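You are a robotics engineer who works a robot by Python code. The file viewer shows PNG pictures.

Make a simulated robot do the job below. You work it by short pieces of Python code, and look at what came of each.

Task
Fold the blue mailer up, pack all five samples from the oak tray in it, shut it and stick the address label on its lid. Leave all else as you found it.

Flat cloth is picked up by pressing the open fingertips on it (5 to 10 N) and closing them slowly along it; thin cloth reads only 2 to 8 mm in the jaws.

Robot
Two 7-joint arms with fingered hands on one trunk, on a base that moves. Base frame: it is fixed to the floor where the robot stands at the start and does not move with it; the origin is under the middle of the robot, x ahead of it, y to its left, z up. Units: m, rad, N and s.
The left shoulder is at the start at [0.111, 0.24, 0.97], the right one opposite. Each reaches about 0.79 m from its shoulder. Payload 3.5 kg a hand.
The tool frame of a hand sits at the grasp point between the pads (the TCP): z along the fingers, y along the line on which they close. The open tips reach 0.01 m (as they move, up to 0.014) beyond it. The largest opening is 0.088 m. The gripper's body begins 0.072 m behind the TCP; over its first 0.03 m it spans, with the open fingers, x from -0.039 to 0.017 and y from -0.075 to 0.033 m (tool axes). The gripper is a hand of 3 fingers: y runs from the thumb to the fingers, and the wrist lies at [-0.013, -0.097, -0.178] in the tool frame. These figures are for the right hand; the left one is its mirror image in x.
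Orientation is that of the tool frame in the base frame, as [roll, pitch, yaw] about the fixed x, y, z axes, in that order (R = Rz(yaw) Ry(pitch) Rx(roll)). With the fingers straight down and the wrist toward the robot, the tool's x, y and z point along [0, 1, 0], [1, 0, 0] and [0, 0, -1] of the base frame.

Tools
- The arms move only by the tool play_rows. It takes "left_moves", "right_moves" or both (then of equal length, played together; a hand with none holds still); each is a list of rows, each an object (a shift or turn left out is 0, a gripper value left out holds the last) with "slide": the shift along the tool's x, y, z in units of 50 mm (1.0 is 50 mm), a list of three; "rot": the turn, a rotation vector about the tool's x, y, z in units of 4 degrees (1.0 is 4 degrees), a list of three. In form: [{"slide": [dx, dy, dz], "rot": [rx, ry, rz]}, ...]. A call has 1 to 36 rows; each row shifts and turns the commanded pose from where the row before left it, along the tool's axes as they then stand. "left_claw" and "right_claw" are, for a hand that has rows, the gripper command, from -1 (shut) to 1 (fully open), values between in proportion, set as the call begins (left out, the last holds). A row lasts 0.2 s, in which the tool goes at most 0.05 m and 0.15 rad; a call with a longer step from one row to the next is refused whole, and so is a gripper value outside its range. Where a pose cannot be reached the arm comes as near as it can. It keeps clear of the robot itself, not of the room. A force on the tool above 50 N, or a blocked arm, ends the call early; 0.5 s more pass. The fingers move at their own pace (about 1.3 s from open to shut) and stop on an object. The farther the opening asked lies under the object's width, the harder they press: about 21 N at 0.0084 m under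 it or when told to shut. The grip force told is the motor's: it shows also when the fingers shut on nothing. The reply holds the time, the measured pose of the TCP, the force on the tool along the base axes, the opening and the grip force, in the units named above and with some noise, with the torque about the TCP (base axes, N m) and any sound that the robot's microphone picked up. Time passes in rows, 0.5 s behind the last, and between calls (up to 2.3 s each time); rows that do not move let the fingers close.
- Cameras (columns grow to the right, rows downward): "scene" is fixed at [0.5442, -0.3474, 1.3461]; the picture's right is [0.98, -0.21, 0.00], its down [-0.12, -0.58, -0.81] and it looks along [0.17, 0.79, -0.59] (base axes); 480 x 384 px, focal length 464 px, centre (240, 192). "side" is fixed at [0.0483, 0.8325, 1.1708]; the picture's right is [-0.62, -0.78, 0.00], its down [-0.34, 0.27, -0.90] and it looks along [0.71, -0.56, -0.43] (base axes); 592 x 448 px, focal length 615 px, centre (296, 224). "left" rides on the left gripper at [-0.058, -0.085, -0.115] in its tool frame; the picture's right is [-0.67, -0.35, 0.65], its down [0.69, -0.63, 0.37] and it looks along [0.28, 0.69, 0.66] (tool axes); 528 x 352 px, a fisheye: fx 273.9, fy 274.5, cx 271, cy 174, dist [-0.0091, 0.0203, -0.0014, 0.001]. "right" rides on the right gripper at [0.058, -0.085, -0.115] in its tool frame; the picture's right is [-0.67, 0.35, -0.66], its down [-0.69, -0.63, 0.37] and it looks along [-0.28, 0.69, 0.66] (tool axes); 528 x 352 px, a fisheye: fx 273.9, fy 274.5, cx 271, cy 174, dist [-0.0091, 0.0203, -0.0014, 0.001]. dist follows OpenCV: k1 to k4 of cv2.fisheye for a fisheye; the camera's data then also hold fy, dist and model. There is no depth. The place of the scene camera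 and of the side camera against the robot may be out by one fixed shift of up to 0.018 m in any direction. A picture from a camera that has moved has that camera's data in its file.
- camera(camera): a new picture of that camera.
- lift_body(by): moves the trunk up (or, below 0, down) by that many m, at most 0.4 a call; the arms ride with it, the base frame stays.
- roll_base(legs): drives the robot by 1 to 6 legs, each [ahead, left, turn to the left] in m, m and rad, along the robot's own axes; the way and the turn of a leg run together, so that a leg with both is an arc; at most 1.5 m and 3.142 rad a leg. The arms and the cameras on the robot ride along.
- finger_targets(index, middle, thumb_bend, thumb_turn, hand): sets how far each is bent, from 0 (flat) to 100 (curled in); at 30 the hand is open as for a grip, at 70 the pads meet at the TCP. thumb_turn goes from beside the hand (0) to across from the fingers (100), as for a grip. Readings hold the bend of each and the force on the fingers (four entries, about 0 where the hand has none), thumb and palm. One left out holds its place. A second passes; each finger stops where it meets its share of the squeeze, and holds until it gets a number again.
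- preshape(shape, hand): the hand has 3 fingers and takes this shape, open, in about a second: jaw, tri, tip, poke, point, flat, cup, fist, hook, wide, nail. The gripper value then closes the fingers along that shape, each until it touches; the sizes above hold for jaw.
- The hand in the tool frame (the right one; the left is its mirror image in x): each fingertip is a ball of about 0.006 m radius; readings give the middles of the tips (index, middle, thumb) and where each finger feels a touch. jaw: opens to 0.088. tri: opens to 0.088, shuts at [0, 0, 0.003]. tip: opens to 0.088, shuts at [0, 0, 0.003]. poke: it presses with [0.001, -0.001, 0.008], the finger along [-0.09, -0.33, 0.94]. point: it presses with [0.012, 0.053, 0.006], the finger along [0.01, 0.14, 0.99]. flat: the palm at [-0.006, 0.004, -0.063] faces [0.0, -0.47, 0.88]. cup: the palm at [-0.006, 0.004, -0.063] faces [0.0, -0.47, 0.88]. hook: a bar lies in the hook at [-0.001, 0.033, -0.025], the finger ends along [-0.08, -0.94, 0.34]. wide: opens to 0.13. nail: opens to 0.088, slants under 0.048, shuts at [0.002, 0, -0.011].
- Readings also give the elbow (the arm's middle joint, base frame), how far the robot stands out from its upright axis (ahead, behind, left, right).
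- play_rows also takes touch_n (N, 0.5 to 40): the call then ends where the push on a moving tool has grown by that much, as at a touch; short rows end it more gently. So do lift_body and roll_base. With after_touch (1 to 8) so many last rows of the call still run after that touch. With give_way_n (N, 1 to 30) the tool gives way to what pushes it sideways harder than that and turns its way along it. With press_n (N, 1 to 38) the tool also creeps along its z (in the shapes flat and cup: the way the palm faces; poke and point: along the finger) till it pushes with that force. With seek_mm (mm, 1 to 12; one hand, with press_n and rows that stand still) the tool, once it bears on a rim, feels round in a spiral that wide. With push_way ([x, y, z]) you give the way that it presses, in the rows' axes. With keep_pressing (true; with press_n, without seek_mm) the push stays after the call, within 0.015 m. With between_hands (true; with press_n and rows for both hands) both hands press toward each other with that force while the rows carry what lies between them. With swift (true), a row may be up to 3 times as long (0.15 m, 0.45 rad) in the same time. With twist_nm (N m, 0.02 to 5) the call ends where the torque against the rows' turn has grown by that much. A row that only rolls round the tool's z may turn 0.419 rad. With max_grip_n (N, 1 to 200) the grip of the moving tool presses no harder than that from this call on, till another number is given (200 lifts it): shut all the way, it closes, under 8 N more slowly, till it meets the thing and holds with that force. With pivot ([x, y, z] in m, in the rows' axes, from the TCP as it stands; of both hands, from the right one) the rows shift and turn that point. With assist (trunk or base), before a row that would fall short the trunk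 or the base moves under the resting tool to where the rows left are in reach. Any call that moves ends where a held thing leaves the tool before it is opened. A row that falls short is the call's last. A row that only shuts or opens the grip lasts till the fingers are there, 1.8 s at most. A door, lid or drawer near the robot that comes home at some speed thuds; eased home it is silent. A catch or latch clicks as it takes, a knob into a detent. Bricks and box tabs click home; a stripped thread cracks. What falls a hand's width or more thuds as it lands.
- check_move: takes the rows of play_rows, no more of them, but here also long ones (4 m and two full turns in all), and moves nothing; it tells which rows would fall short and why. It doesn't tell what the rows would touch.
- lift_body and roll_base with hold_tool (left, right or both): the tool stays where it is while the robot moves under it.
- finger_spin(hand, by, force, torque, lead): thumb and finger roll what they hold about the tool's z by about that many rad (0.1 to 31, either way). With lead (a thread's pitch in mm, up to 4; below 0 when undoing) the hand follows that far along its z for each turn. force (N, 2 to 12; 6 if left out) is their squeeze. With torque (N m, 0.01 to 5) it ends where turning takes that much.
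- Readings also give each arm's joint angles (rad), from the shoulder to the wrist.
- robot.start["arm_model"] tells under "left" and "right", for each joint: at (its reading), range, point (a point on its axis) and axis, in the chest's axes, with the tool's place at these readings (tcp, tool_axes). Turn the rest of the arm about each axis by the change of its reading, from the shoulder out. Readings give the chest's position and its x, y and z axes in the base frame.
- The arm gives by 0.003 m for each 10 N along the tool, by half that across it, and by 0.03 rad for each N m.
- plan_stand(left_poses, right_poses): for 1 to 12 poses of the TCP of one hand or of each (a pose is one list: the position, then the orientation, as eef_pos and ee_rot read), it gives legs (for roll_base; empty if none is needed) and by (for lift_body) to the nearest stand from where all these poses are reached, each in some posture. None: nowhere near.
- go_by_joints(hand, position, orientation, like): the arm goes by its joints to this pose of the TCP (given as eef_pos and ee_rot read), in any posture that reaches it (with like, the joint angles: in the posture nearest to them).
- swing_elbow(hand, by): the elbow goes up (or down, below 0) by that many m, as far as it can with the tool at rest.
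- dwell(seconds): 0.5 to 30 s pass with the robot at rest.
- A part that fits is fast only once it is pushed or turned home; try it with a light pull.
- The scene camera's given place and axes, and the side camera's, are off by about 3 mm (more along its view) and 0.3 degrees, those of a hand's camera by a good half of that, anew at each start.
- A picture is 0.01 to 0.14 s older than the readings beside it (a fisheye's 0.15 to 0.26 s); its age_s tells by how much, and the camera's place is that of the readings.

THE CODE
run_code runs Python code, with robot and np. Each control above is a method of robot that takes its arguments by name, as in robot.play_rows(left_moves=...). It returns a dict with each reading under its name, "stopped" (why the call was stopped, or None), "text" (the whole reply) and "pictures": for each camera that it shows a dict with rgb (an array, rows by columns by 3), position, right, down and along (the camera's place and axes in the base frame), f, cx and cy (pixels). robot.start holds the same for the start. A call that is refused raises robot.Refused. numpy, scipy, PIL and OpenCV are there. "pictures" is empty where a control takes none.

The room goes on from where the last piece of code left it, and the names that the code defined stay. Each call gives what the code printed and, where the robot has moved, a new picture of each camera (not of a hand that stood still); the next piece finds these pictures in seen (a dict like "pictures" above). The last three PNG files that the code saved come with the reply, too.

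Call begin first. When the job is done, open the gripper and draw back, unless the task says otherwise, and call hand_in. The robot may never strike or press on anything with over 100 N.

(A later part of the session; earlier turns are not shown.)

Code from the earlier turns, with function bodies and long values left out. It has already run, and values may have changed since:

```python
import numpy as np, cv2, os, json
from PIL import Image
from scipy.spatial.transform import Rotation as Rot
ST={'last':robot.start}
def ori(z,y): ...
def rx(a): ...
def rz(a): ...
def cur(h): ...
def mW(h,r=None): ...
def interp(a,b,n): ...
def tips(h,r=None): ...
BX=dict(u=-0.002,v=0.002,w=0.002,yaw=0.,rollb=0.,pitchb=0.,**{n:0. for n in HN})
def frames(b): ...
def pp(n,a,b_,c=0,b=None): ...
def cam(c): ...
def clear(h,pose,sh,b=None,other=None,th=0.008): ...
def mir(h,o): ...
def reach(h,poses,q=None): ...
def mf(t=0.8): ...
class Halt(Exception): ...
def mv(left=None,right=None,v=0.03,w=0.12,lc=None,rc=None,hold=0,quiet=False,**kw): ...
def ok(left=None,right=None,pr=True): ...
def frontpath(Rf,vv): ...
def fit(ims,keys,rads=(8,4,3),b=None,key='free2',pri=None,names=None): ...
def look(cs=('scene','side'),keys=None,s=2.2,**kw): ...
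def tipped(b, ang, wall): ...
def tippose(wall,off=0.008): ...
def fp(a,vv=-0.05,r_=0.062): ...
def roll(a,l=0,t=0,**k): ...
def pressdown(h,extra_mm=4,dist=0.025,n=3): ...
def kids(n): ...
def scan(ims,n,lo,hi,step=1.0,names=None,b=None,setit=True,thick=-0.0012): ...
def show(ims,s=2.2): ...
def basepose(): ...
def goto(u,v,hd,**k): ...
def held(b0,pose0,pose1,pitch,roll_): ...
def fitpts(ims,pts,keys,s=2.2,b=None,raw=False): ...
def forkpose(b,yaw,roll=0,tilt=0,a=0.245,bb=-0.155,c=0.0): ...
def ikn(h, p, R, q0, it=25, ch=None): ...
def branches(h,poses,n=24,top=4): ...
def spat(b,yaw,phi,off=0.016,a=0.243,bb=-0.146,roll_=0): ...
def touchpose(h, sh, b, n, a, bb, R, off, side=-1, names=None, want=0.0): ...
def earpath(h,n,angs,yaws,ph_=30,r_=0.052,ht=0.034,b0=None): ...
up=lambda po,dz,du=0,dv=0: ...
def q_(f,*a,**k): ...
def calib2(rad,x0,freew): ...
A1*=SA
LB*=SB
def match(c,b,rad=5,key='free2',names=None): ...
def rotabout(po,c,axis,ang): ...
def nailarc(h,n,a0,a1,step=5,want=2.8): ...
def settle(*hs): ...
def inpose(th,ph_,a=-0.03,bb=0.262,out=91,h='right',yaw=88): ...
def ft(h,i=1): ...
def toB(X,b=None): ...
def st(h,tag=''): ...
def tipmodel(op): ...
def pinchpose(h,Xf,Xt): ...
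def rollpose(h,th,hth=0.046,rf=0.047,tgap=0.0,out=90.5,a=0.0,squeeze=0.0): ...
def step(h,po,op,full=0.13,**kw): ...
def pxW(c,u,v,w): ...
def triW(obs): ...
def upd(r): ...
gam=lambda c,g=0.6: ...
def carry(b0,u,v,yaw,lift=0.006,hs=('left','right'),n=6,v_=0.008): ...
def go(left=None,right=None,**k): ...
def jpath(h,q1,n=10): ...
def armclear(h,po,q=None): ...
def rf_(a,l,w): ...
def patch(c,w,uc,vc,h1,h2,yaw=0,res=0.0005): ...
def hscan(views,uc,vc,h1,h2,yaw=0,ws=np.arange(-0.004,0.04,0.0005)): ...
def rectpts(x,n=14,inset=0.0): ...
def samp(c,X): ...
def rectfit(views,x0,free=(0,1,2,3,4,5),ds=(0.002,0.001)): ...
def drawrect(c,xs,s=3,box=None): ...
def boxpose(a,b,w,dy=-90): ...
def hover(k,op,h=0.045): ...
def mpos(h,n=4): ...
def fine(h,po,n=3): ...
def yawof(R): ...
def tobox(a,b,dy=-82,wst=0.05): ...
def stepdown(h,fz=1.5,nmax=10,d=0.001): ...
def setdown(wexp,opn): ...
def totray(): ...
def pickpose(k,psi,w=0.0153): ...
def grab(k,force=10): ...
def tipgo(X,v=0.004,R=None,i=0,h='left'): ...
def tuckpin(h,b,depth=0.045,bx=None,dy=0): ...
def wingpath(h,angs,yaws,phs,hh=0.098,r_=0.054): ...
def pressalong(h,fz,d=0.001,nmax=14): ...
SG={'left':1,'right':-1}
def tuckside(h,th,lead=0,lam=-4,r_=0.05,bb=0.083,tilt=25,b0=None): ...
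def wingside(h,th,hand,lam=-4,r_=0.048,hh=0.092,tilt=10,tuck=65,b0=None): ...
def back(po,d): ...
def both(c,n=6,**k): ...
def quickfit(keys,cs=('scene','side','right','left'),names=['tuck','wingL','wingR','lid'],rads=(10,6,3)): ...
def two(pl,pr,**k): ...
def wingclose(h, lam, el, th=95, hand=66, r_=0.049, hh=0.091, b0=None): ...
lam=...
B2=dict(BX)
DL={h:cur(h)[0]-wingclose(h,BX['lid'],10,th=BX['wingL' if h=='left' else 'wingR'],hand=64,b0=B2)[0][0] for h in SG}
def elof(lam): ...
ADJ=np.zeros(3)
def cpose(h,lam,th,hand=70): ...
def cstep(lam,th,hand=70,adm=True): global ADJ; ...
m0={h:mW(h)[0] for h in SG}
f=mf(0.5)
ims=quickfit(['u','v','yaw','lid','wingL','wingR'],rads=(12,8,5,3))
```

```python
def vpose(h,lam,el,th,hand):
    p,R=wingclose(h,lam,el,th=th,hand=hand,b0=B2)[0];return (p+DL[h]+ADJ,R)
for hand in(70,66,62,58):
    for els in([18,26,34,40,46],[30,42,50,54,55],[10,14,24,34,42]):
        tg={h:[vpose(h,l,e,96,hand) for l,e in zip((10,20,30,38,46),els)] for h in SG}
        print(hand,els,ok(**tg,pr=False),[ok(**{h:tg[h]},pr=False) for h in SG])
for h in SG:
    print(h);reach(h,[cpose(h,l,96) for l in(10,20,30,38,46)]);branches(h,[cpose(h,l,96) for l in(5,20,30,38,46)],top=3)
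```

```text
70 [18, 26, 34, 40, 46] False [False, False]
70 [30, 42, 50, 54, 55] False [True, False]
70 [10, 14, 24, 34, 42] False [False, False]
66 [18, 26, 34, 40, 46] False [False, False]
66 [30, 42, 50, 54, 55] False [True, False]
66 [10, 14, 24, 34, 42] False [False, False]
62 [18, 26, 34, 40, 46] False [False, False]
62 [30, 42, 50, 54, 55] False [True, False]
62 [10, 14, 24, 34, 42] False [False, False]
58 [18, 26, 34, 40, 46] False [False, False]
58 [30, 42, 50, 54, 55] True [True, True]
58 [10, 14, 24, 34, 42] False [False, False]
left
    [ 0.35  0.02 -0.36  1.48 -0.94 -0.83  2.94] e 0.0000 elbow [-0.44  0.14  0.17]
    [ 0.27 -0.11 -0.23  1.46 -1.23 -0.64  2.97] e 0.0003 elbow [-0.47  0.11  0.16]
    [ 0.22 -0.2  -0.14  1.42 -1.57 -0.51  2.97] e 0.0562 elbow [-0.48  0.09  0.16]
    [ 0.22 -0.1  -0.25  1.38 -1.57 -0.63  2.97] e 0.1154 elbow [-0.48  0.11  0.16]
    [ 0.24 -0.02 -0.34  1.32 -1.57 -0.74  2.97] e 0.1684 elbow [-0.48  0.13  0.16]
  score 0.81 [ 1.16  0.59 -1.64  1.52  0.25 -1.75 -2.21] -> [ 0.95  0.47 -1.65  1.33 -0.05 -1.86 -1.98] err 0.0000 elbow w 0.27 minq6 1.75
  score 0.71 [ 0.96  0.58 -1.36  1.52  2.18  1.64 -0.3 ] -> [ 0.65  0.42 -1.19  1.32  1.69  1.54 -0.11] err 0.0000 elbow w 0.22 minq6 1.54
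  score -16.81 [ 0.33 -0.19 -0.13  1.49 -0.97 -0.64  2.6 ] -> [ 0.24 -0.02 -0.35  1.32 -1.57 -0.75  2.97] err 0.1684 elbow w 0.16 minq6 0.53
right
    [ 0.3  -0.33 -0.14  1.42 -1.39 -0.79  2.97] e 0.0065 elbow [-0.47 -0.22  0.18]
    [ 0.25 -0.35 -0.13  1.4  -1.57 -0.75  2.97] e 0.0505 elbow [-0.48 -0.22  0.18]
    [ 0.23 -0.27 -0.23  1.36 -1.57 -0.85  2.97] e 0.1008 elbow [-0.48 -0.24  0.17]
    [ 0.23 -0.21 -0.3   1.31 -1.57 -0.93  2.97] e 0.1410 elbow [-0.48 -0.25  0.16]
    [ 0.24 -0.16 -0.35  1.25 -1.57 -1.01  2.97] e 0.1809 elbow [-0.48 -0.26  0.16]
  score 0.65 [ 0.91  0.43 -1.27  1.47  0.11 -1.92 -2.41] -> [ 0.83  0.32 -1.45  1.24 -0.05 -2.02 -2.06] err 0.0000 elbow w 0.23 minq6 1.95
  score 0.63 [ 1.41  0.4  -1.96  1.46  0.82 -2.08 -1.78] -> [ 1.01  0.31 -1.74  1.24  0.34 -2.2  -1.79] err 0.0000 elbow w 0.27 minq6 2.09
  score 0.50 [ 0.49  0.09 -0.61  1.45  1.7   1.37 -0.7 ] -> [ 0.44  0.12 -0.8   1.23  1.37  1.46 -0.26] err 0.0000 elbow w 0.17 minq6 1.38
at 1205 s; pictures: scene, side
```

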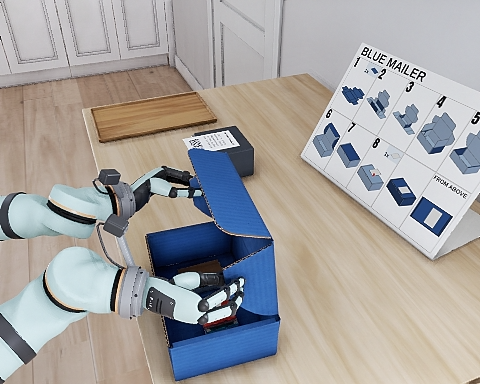

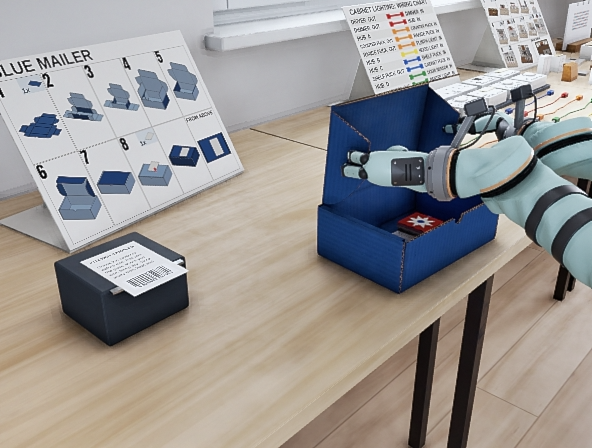

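```python
for lam,th,hd in[(-1,92,68),(-5,83,64),(-6,72,60),(-6,64,57)]:
    cstep(lam,th,hd,adm=False)
both(-0.5,4,max_grip_n=200);both(-0.3,2);settle()
go(**{h:back(cur(h),0.04) for h in SG},v=0.008)
go(**{h:(cur(h)[0]+[0,SG[h]*0.05,0.02],rz(-SG[h]*15)@cur(h)[1]) for h in SG},v=0.015,w=0.08)
BX.update(wingL=62,wingR=62,lid=-4)
ims=quickfit(['u','v','yaw','lid','tuck','wingL','wingR'],rads=(14,8,5,3));show([ims[0],ims[2],ims[3]])
def corner(h,lam,th,ht=0.11,hf=0.125,r_=0.045,bf=0.072,tilt=32,gap=0.0,fgap=0.0,b0=None,lag=0):
    s=SG[h];n='wingL' if s>0 else 'wingR';b=dict(b0 or BX,lid=lam,wingL=th,wingR=th)
    Xt=pp(n,A1+ht,s*(LB+r_),-0.007-gap,b);Xf=pp('lid',A1+hf,s*bf,-0.009-fgap,b)
    d=Xf-Xt;op=np.linalg.norm(d)-0.0118;f,t=tipmodel(op);y=d/np.linalg.norm(d);Rl=frames(b)['lid'][0]
    z=-Rl[:,0]+(Rl[:,0]@y)*y;z/=np.linalg.norm(z);o=np.cross(y,z);o*=np.sign(o@(s*Rl[:,1]))
    z=z*np.cos(np.radians(tilt))-o*np.sin(np.radians(tilt))
    R=ori(z,y)@rx(-np.degrees(np.arctan2(f[2]-t[2],f[1]-t[1])));return (Xf-R@f,R),op,b
for tilt in(20,30,40):
    for lam,th,ht,hf in((-4,62,.112,.125),(-4,96,.112,.125),(30,96,.103,.116),(55,96,.10,.113)):
        po,op,b=corner('left',lam,th,ht,hf,tilt=tilt);print(tilt,lam,th,'%.3f'%op,clear('left',po,op/0.044-1,b,th=0.012))
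```

```text
-1 92 {'left': array([-1.16,  4.12,  2.64]), 'right': array([ 0.09, -3.2 ,  1.  ])} sum [-1.07  0.92  3.64] [11.5, 12.1]
-5 83 {'left': array([-0.02,  2.57,  2.33]), 'right': array([-0.45, -2.26, -1.1 ])} sum [-0.47  0.31  1.23] [10.7, 11.7]
-6 72 {'left': array([-0.87,  1.17,  2.26]), 'right': array([ 0.35, -0.95, -1.16])} sum [-0.52  0.22  1.1 ] [9.9, 10.8]
-6 64 {'left': array([-1.11,  0.48,  2.01]), 'right': array([ 0.38, -0.02,  0.97])} sum [-0.73  0.46  2.98] [9.6, 11.2]
{'u': 0.0034, 'v': -0.0818, 'yaw': -4.4, 'lid': -3.5, 'tuck': 65.0, 'wingL': 65.6, 'wingR': 67.2} med res 0.39 {'tuck': 91, 'lid': 14, 'wingL': 38, 'wingR': 34}
20 -4 62 0.070 {'lid': ('index', -3.7), 'tuck': ('index', -3.2), 'wingL': ('thumb', -0.9)}
20 -4 96 0.058 {'lid': ('index', -4.5), 'tuck': ('index', -3.9), 'wingL': ('thumb', -0.8)}
20 30 96 0.058 {'lid': ('index', -5.7), 'tuck': ('index', -5.8), 'wingL': ('thumb', -0.8)}
20 55 96 0.058 {'lid': ('index', -6.6), 'tuck': ('index', -5.7), 'wingL': ('thumb', -0.8), 'spL': ('thumb', 10.4), 'inL': ('thumb', 11.5)}
30 -4 62 0.070 {'lid': ('index', -2.5), 'tuck': ('index', 0.7), 'wingL': ('thumb', -0.9)}
30 -4 96 0.058 {'lid': ('index', -1.7), 'tuck': ('index', -1.1), 'wingL': ('thumb', -0.8)}
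30 30 96 0.058 {'lid': ('index', -2.5), 'tuck': ('index', -2.0), 'wingL': ('thumb', -0.8)}
30 55 96 0.058 {'lid': ('index', -3.0), 'tuck': ('index', -2.6), 'wingL': ('thumb', -0.8), 'spL': ('thumb', 10.4), 'inL': ('thumb', 11.5)}
40 -4 62 0.070 {'lid': ('index', -2.2), 'tuck': ('index', 4.6), 'wingL': ('thumb', -0.9)}
40 -4 96 0.058 {'lid': ('index', -1.5), 'tuck': ('index', 2.0), 'wingL': ('thumb', -0.8)}
40 30 96 0.058 {'lid': ('index', -1.5), 'tuck': ('index', 1.9), 'wingL': ('thumb', -0.8)}
40 55 96 0.058 {'lid': ('index', -1.5), 'tuck': ('index', 1.7), 'wingL': ('thumb', -0.8), 'spL': ('thumb', 10.4), 'inL': ('thumb', 11.5)}
at 1217 s; pictures: scene, right, left, side, a.png, b.png, c.png
```

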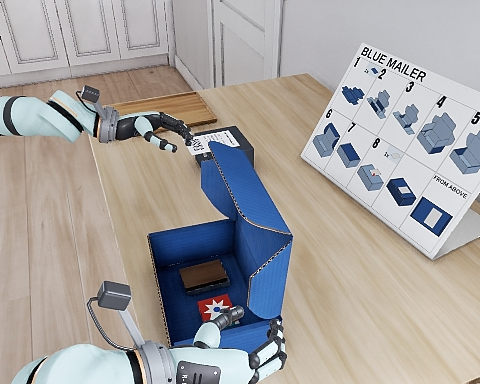

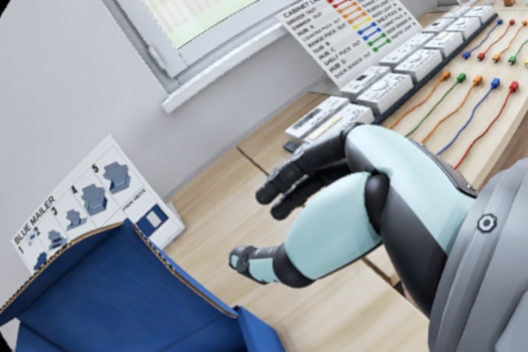

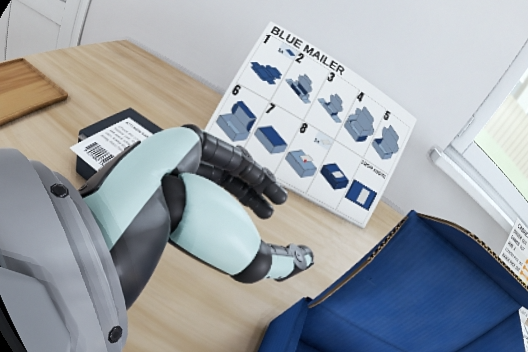

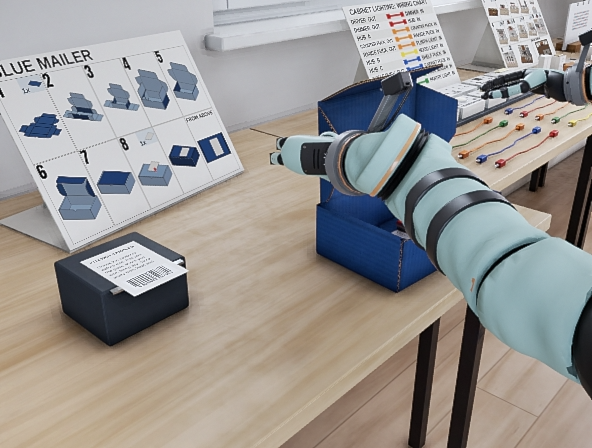

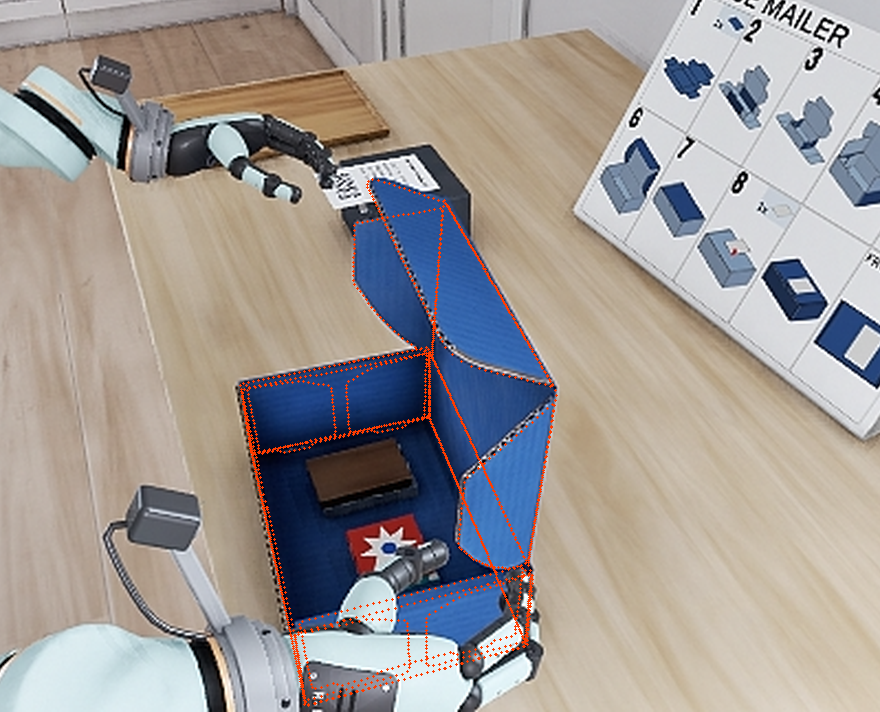

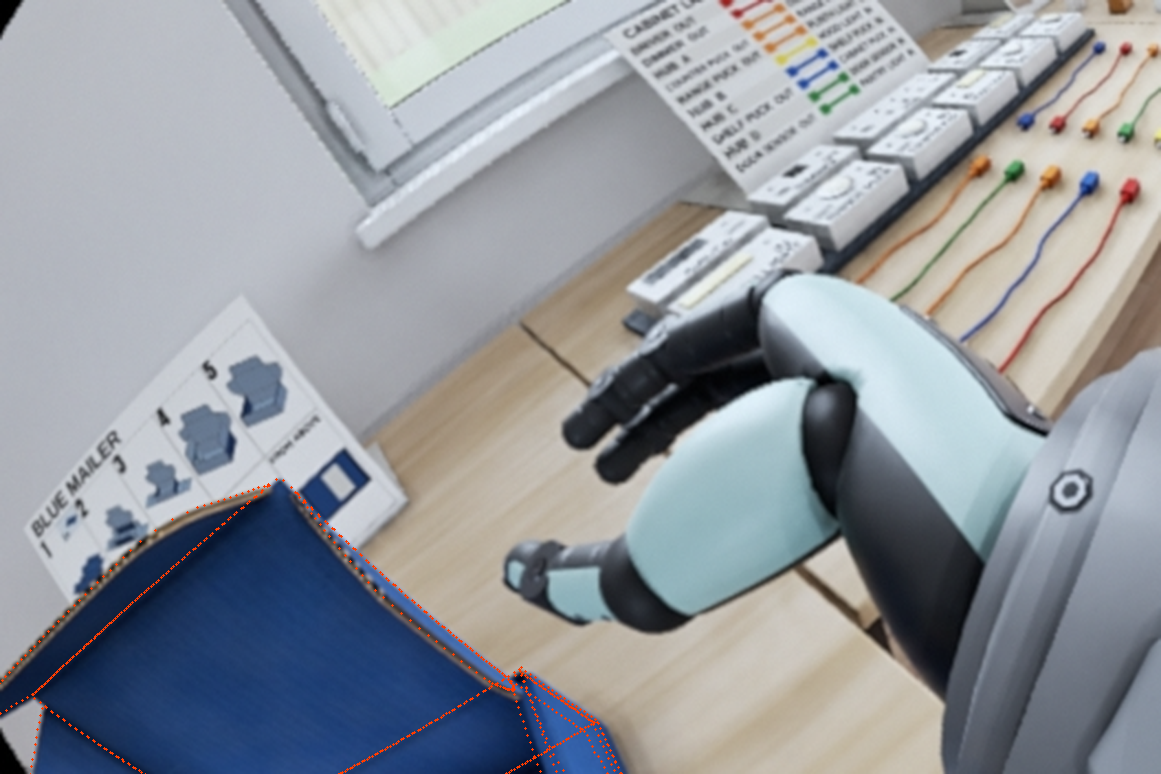

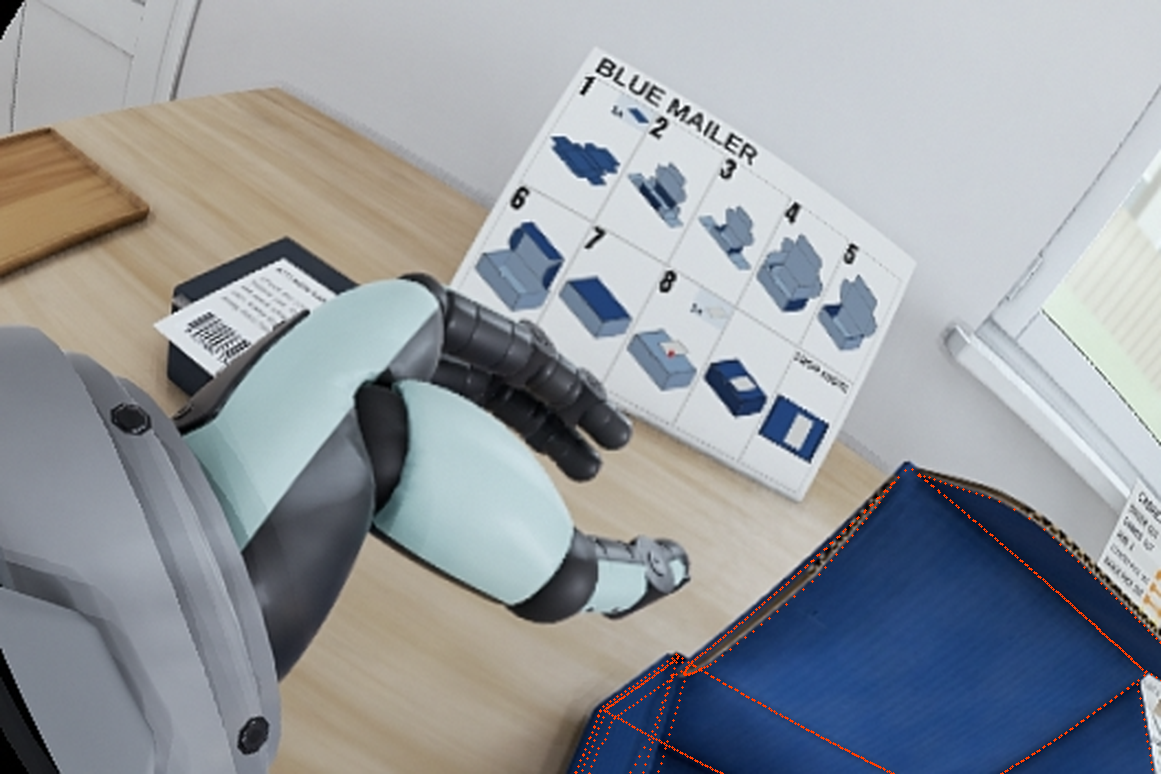

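```python
for tilt,bf in((45,0.072),(45,0.082),(55,0.08)):
    for lam,th,ht,hf in((-4,66,.112,.125),(-4,96,.112,.125),(55,96,.10,.113)):
        po,op,b=corner('left',lam,th,ht,hf,tilt=tilt,bf=bf,fgap=0.001);print(tilt,bf,lam,th,'%.3f'%op,clear('left',po,op/0.044-1,b,th=0.012),np.round(toB((po[0]+po[1]@[.013,-.097,-.178])[None])[0],3))
MID={h:[(pp('base',0.02,SG[h]*0.21,0.25),interp(cur(h),corner(h,-4,66,tilt=45,bf=0.078)[0],2)[0][1]),(pp('base',0.03,SG[h]*0.2,0.27),corner(h,-4,66,tilt=45,bf=0.078)[0][1])] for h in SG}
for h in SG:
    P=[cur(h)]+MID[h];print([clear(h,p,-0.3,th=0.015) for a,b in zip(P,P[1:]) for p in interp(a,b,4)])
print(ok(**MID))
for h in SG: reach(h,MID[h]+[corner(h,l,96,tilt=45,bf=0.078)[0] for l in(-4,25,55)])
```

```text
45 0.072 -4 66 0.069 {'lid': ('index', -1.0), 'tuck': ('index', 6.9), 'wingL': ('thumb', -0.9)} [0.117 0.28  0.292]
45 0.072 -4 96 0.059 {'lid': ('index', -0.4), 'tuck': ('index', 4.3), 'wingL': ('thumb', -0.8)} [0.061 0.273 0.293]
45 0.072 55 96 0.059 {'lid': ('index', -0.4), 'tuck': ('index', 4.6), 'wingL': ('thumb', -0.8), 'spL': ('thumb', 10.4), 'inL': ('thumb', 11.5)} [-0.107  0.273  0.167]
45 0.082 -4 66 0.062 {'lid': ('index', -0.8), 'tuck': ('index', 6.6), 'wingL': ('thumb', -0.8)} [0.101 0.288 0.291]
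45 0.082 -4 96 0.053 {'lid': ('index', -0.1), 'tuck': ('index', 3.4), 'wingL': ('thumb', -0.7)} [0.038 0.276 0.294]
45 0.082 55 96 0.053 {'lid': ('index', -0.1), 'tuck': ('index', 3.2), 'wingL': ('thumb', -0.7), 'spL': ('thumb', 10.4), 'inL': ('thumb', 11.4)} [-0.119  0.276  0.147]
55 0.08 -4 66 0.063 {'lid': ('index', -0.5), 'tuck': ('index', 10.1), 'wingL': ('thumb', -0.8)} [0.119 0.295 0.265]
55 0.08 -4 96 0.054 {'lid': ('index', 0.1), 'tuck': ('index', 6.7), 'wingL': ('thumb', -0.7)} [0.054 0.289 0.268]
55 0.08 55 96 0.054 {'lid': ('index', 0.1), 'tuck': ('index', 9.2), 'wingL': ('thumb', -0.7), 'spL': ('thumb', 10.4), 'inL': ('thumb', 11.5)} [-0.088  0.289  0.148]
[{}, {}, {}, {}, {}, {}, {}, {}]
[{}, {}, {}, {}, {}, {}, {}, {}]
['left hand would fall short: row 12, 13, 14 (row 12: the arm is stretched; short by 0.003 m and 0.105 rad; the last pose is in reach with the trunk moved by -0.1 m; with assist the robot looks for a place from which the rows are in reach)']
False
    [ 1.28  1.08 -1.57  1.15  0.15  0.76  2.11] e 0.0002 elbow [-0.3   0.35  0.43]
    [ 1.45  0.75 -1.42  0.51 -0.79  1.76  1.77] e 0.0518 elbow [-0.24  0.26  0.44]
    [ 1.32  0.56 -1.3   0.53 -0.68  1.2   2.06] e 0.0242 elbow [-0.23  0.22  0.39]
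    [ 1.01  0.74 -1.04  1.04 -0.6   0.8   1.66] e 0.0000 elbow [-0.29  0.29  0.33]
    [ 0.65  0.63 -0.7   1.15 -0.61  0.86  0.91] e 0.0000 elbow [-0.35  0.29  0.25]
    [ 1.07  1.22 -1.32  1.53  0.35  0.32  2.06] e 0.0001 elbow [-0.34 -0.56  0.42]
    [ 1.48  0.74 -1.79  0.49 -0.42  1.69  1.75] e 0.0000 elbow [-0.24 -0.43  0.44]
    [ 1.39  0.61 -1.68  0.64 -0.18  0.97  2.05] e 0.0000 elbow [-0.23 -0.4   0.4 ]
    [ 1.05  0.88 -1.25  1.32 -0.07  0.41  1.51] e 0.0000 elbow [-0.3  -0.5   0.36]
    [ 0.58  0.68 -0.78  1.38 -0.28  0.51  0.8 ] e 0.0000 elbow [-0.38 -0.48  0.25]
at 1217 s; pictures: scene, side
```

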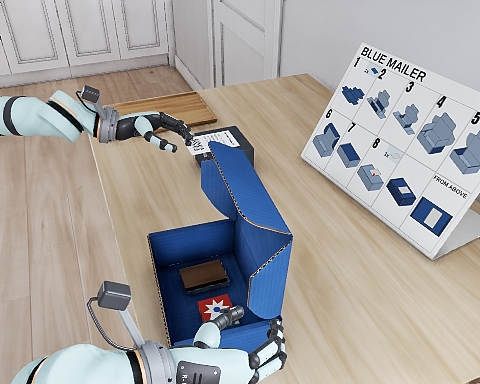

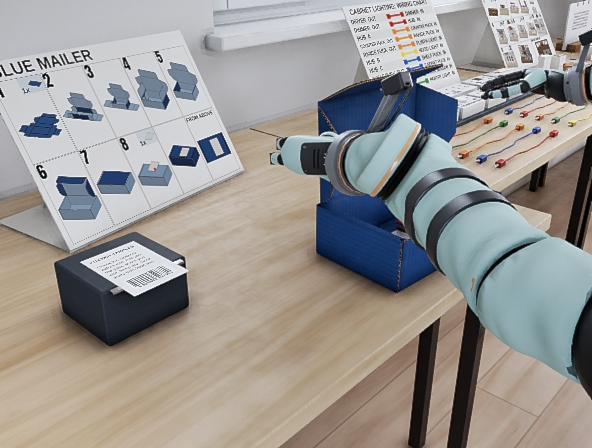

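```python
go(**{h:MID[h][:1] for h in SG},v=0.02,w=0.08)
goto(-0.45,-0.047,-4.4,hold_tool='both');settle()
CK=dict(tilt=46,bf=0.08,fgap=0.001)
for h in SG:
    print(h,ST['last'][h+'_joint angles'])
    L_=[corner(h,-4,66,**CK)[0]]+[corner(h,l,96,**CK)[0] for l in(-4,25,55)];reach(h,L_);branches(h,L_,top=3)
C0={h:corner(h,BX['lid'],BX['wingL' if h=='left' else 'wingR'],.112,.125,gap=0.008,**dict(CK,fgap=0.008)) for h in SG}
print({h:C0[h][1] for h in SG})
AP={h:[back(C0[h][0],0.06)] for h in SG}
for h in SG:
    P=[cur(h)]+AP[h]+[C0[h][0]];print([clear(h,p,0.8,th=0.008) for a,b in zip(P,P[1:]) for p in interp(a,b,5)])
print(ok(**{h:AP[h]+[C0[h][0]]+[corner(h,l,96,**CK)[0] for l in(-4,15,35,55)] for h in SG}))
```

```text
base at [-0.4573 -0.0506] heading -4.5 None []
left [0.81, 1.468, -1.147, 1.922, 0.428, 0.304, 1.895]
    [ 1.38  0.84 -1.69  1.06 -0.32  1.15  1.88] e 0.0003 elbow [-0.1   0.3   0.42]
    [ 1.31  1.02 -1.61  1.46 -0.1   0.54  2.09] e 0.0000 elbow [-0.13  0.35  0.43]
    [ 0.76  1.08 -1.08  1.8  -0.13  0.24  1.53] e 0.0000 elbow [-0.21  0.4   0.34]
    [ 0.24  0.79 -0.65  1.76 -0.44  0.5   0.87] e 0.0000 elbow [-0.31  0.38  0.23]
  score 0.70 [ 1.36  0.85 -1.64  1.05 -0.37  1.15  1.9 ] -> [ 0.26  0.81 -0.67  1.76 -0.38  0.5   0.82] err 0.0000 elbow w 0.24 minq6 0.24
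  score 0.55 [ 0.87  0.53 -0.36  1.04  2.32 -1.64  0.07] -> [ 0.05  0.15  0.01  1.74  2.02 -1.18 -1.14] err 0.0000 elbow w 0.15 minq6 1.12
  score 0.46 [ 0.86  0.16  0.32  1.04  1.92 -2.19  0.32] -> [ 0.05  0.06  0.09  1.74  1.98 -1.3  -1.09] err 0.0000 elbow w 0.15 minq6 1.30
right [0.712, 1.436, -1.028, 1.925, 0.342, 0.253, 1.984]
    [ 1.36  0.84 -1.65  1.07 -0.36  1.13  1.92] e 0.0000 elbow [-0.16 -0.45  0.42]
    [ 1.3   1.01 -1.58  1.47 -0.16  0.52  2.15] e 0.0000 elbow [-0.19 -0.49  0.42]
    [ 0.75  1.07 -1.07  1.81 -0.21  0.22  1.62] e 0.0003 elbow [-0.28 -0.53  0.34]
    [ 0.23  0.75 -0.62  1.76 -0.55  0.49  0.95] e 0.0000 elbow [-0.38 -0.49  0.22]
  score 0.69 [ 1.33  0.84 -1.58  1.07 -0.43  1.13  1.95] -> [ 0.25  0.78 -0.66  1.76 -0.44  0.48  0.87] err 0.0000 elbow w 0.23 minq6 0.22
  score 0.55 [ 0.86  0.51 -0.33  1.05  2.28 -1.65  0.1 ] -> [ 0.05  0.15 -0.01  1.75  2.01 -1.15 -1.15] err 0.0000 elbow w 0.15 minq6 1.11
  score 0.17 [ 1.6   0.76 -2.17  1.06 -2.31 -1.2  -0.88] -> [ 0.54  0.99 -1.12  1.78 -2.31 -0.56 -2.83] err 0.0000 elbow w 0.29 minq6 0.37
{'left': np.float64(0.0710448399369469), 'right': np.float64(0.07085647430094537)}
[{}, {}, {}, {}, {}, {}, {}, {}, {}, {}]
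[{}, {}, {}, {}, {}, {}, {}, {}, {}, {}]
True
at 1224 s; pictures: scene, right, left, side
```

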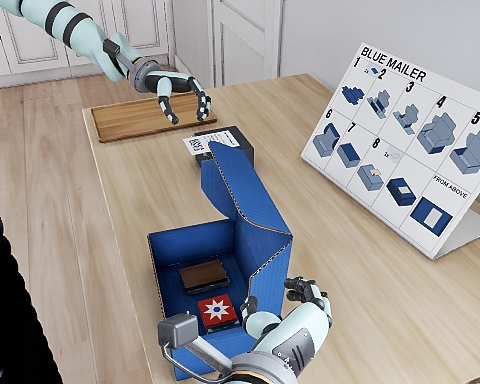

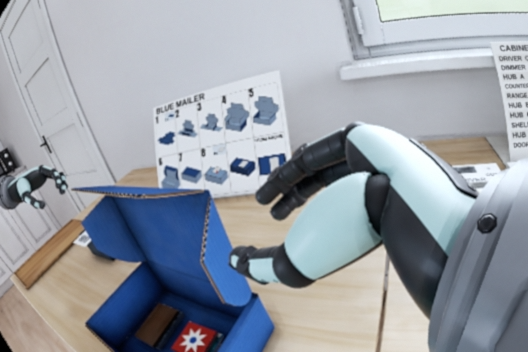

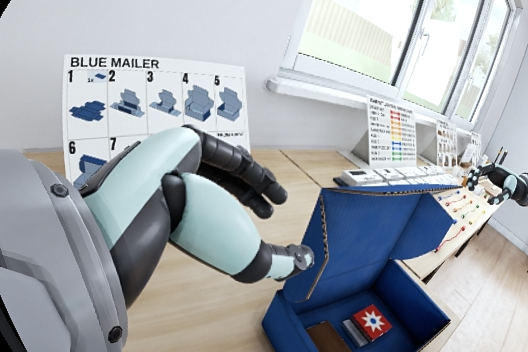

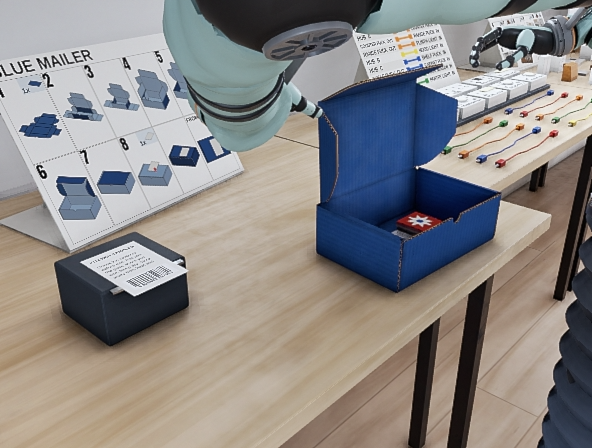

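```python
def lidco(h,b=None):
    R,t_=frames(b or BX)['lid'];X=(tips(h)-t_)@R-[A1,0,0];return np.round(X*1000).tolist()
c_=C0['left'][1]/0.044-1
go(**AP,v=0.02,w=0.08,lc=c_,rc=c_);settle();go(**{h:back(C0[h][0],0.025) for h in SG},v=0.01);settle();go(**{h:C0[h][0] for h in SG},v=0.006)
print(mf(0.5),[lidco(h) for h in SG])
B2=dict(BX);OFF={h:np.zeros(3) for h in SG}
def kstep(lam,th,ht=.112,hf=.125,fg=0.001,setc=True):
    P={h:corner(h,lam,th,ht,hf,b0=B2,**dict(CK,fgap=fg)) for h in SG};c_=float(P['left'][1]/0.044-1)
    two(*[(P[h][0][0]+OFF[h],P[h][0][1]) for h in SG],v=0.003,w=0.04,hold=1,**(dict(lc=c_,rc=c_) if setc else {}));f=mf(0.5);s=f['left']+f['right']
    print(lam,th,f['left'],f['right'],'sum',s,'ff',[[ST['last'][h+'_finger forces'][i] for i in(0,1,4)] for h in SG],'tips',[lidco(h,dict(B2,lid=lam))[::2] for h in SG])
    return max(np.linalg.norm(f[h]) for h in SG)<11 and np.linalg.norm(s[:2])<3.5
for th,fg in((70,0.004),(80,0.003),(89,0.002),(97,0.001)):
    if not kstep(-3,th,fg=fg): break
BX.update(wingL=th,wingR=th,lid=-2)
ims=quickfit(['u','v','yaw','lid','wingL','wingR'],rads=(12,8,5,3));show([ims[0],ims[2],ims[3]])
```

```text
{'left': array([0.31, 0.01, 0.13]), 'right': array([-0.31,  0.28,  0.32])} [[[127.0, 80.0, -15.0], [116.0, 83.0, -23.0], [109.0, 144.0, 36.0]], [[128.0, -78.0, -15.0], [117.0, -85.0, -23.0], [111.0, -143.0, 37.0]]]
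-3 70 [0.13 0.19 0.25] [-0.2  -0.2  -0.15] sum [-0.07 -0.01  0.1 ] ff [[0.0, 0.0, 0.0], [0.1, 0.0, 0.1]] tips [[[127.0, 79.0, -12.0], [108.0, 134.0, 39.0]], [[128.0, -78.0, -13.0], [110.0, -133.0, 39.0]]]
-3 80 [0.79 0.3  0.09] [-0.41 -0.5   0.18] sum [ 0.38 -0.2   0.27] ff [[0.1, 0.1, 0.7], [0.1, 0.1, 0.5]] tips [[[127.0, 80.0, -9.0], [110.0, 127.0, 44.0]], [[129.0, -78.0, -10.0], [113.0, -127.0, 43.0]]]
-3 89 [ 0.06  1.64 -0.07] [ 0.11 -0.66 -0.22] sum [ 0.17  0.98 -0.29] ff [[0.5, 0.0, 1.3], [0.1, 0.0, 0.9]] tips [[[127.0, 83.0, -2.0], [112.0, 117.0, 41.0]], [[130.0, -77.0, -10.0], [114.0, -121.0, 45.0]]]
-3 97 [ 0.17  1.51 -0.44] [ 0.39 -1.27 -0.38] sum [ 0.56  0.24 -0.82] ff [[0.1, 0.0, 1.7], [0.0, 0.0, 1.2]] tips [[[127.0, 80.0, -5.0], [109.0, 117.0, 48.0]], [[129.0, -76.0, -10.0], [113.0, -113.0, 46.0]]]
{'u': 0.0016, 'v': -0.0801, 'yaw': -2.6, 'lid': 0.1, 'wingL': 98.4, 'wingR': 91.9} med res 0.67 {'tuck': 131, 'lid': 6, 'wingR': 79, 'wingL': 65}
at 1238 s; pictures: scene, right, left, side, a.png, b.png, c.png
```

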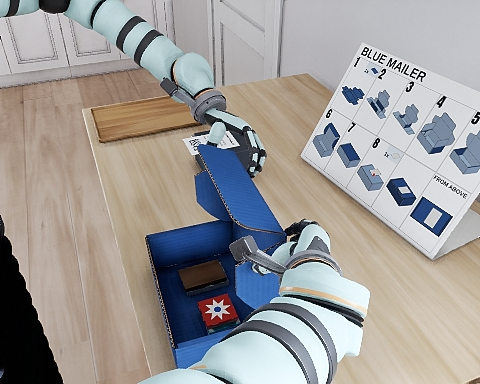

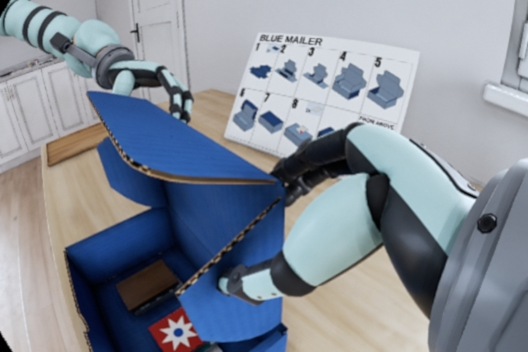

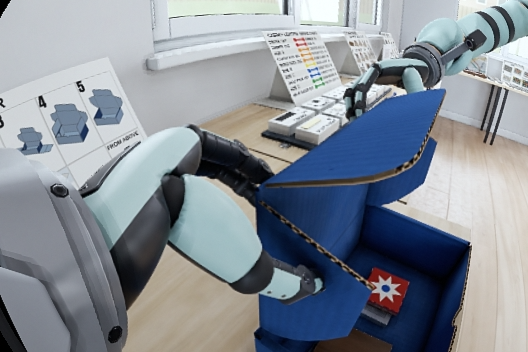

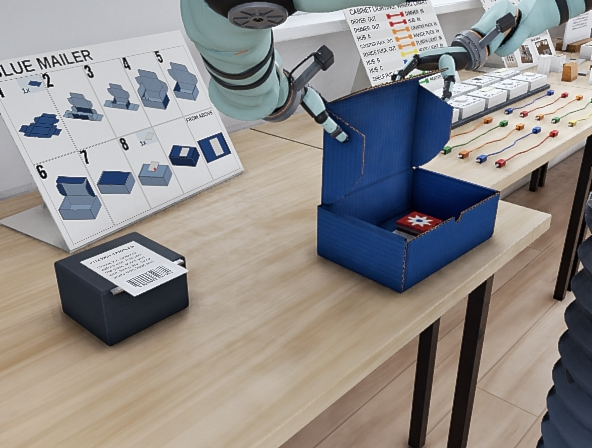

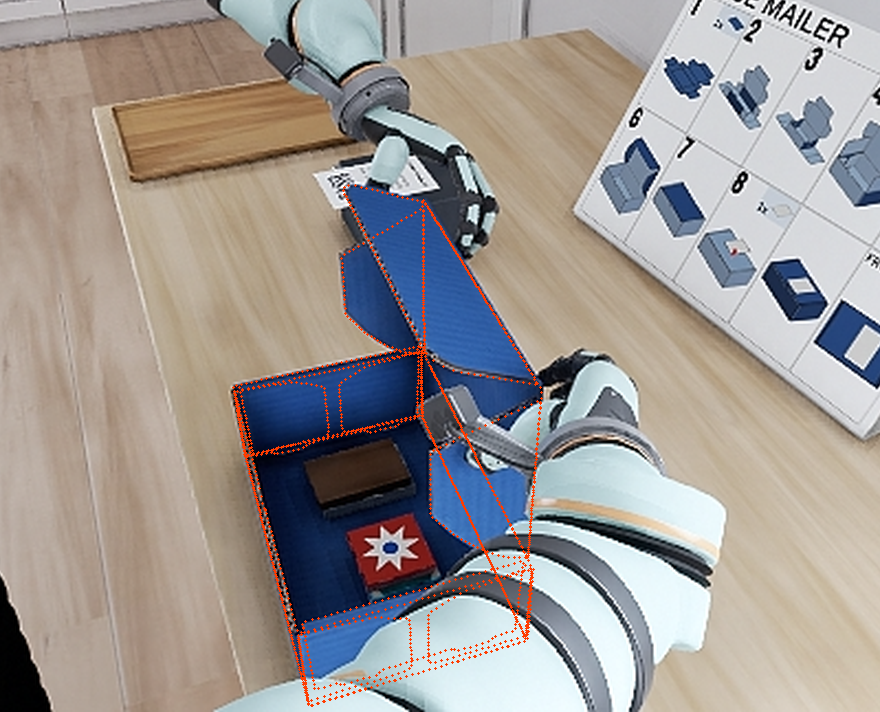

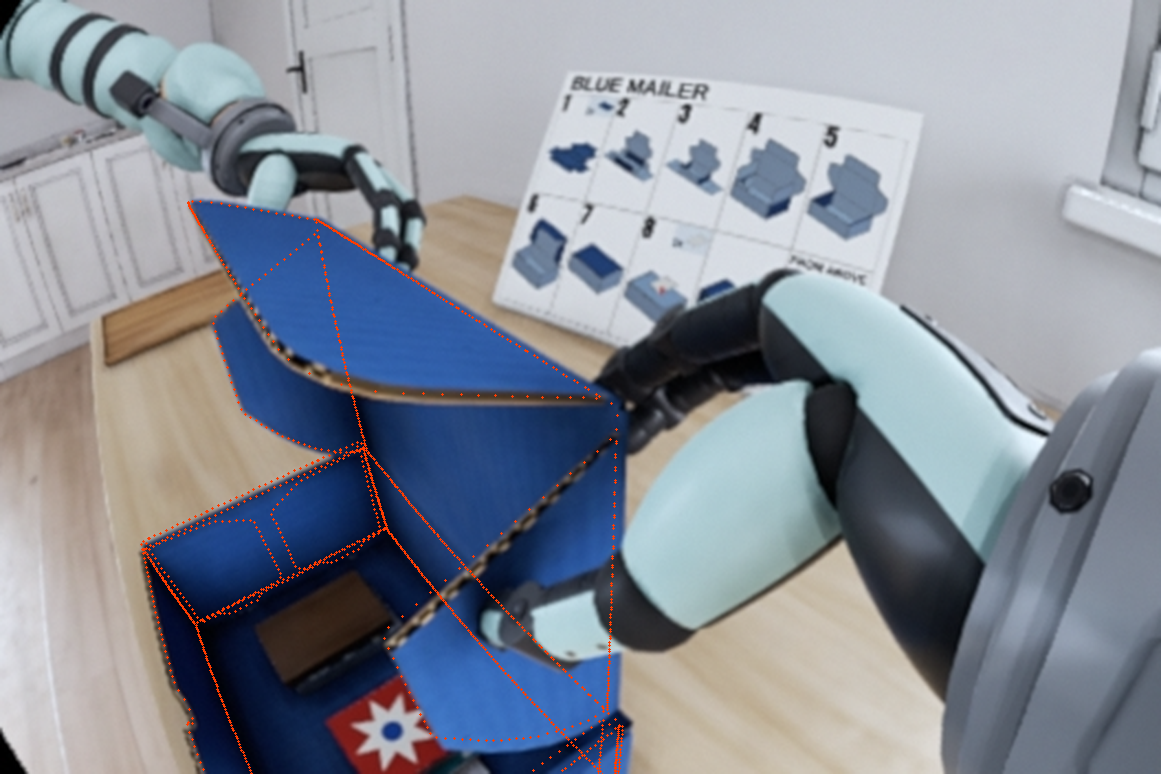

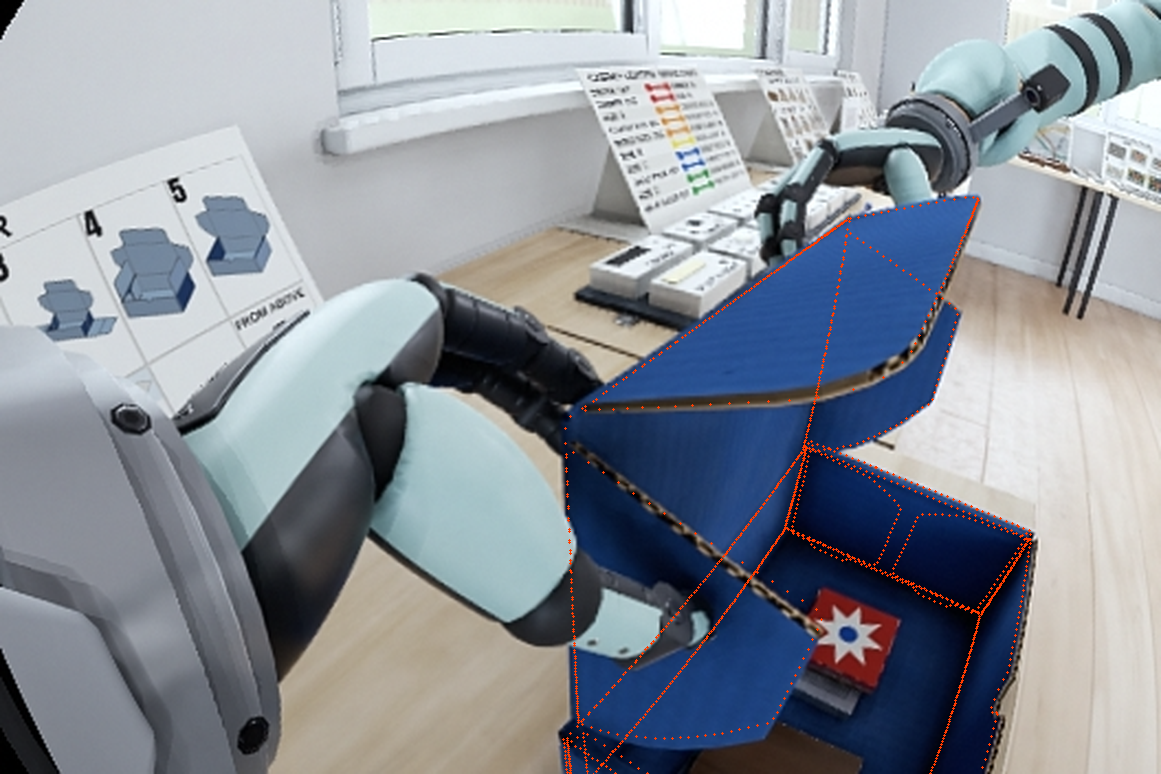

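```python
ims=quickfit(['u','v','yaw','lid','wingL','wingR','tuck'],names=None) if False else [cam(c) for c in ('scene','side','right','left')]
show(ims[:2])
Image.fromarray(np.vstack([ims[2]['rgb'],ims[3]['rgb']])).resize((1056,1408)).save('c.png')
print(mf(0.5))
```

```text
{'left': array([ 0.68,  1.73, -0.2 ]), 'right': array([ 0.33, -1.34, -0.31])}
at 1239 s; pictures: scene, side, a.png, b.png, c.png
```

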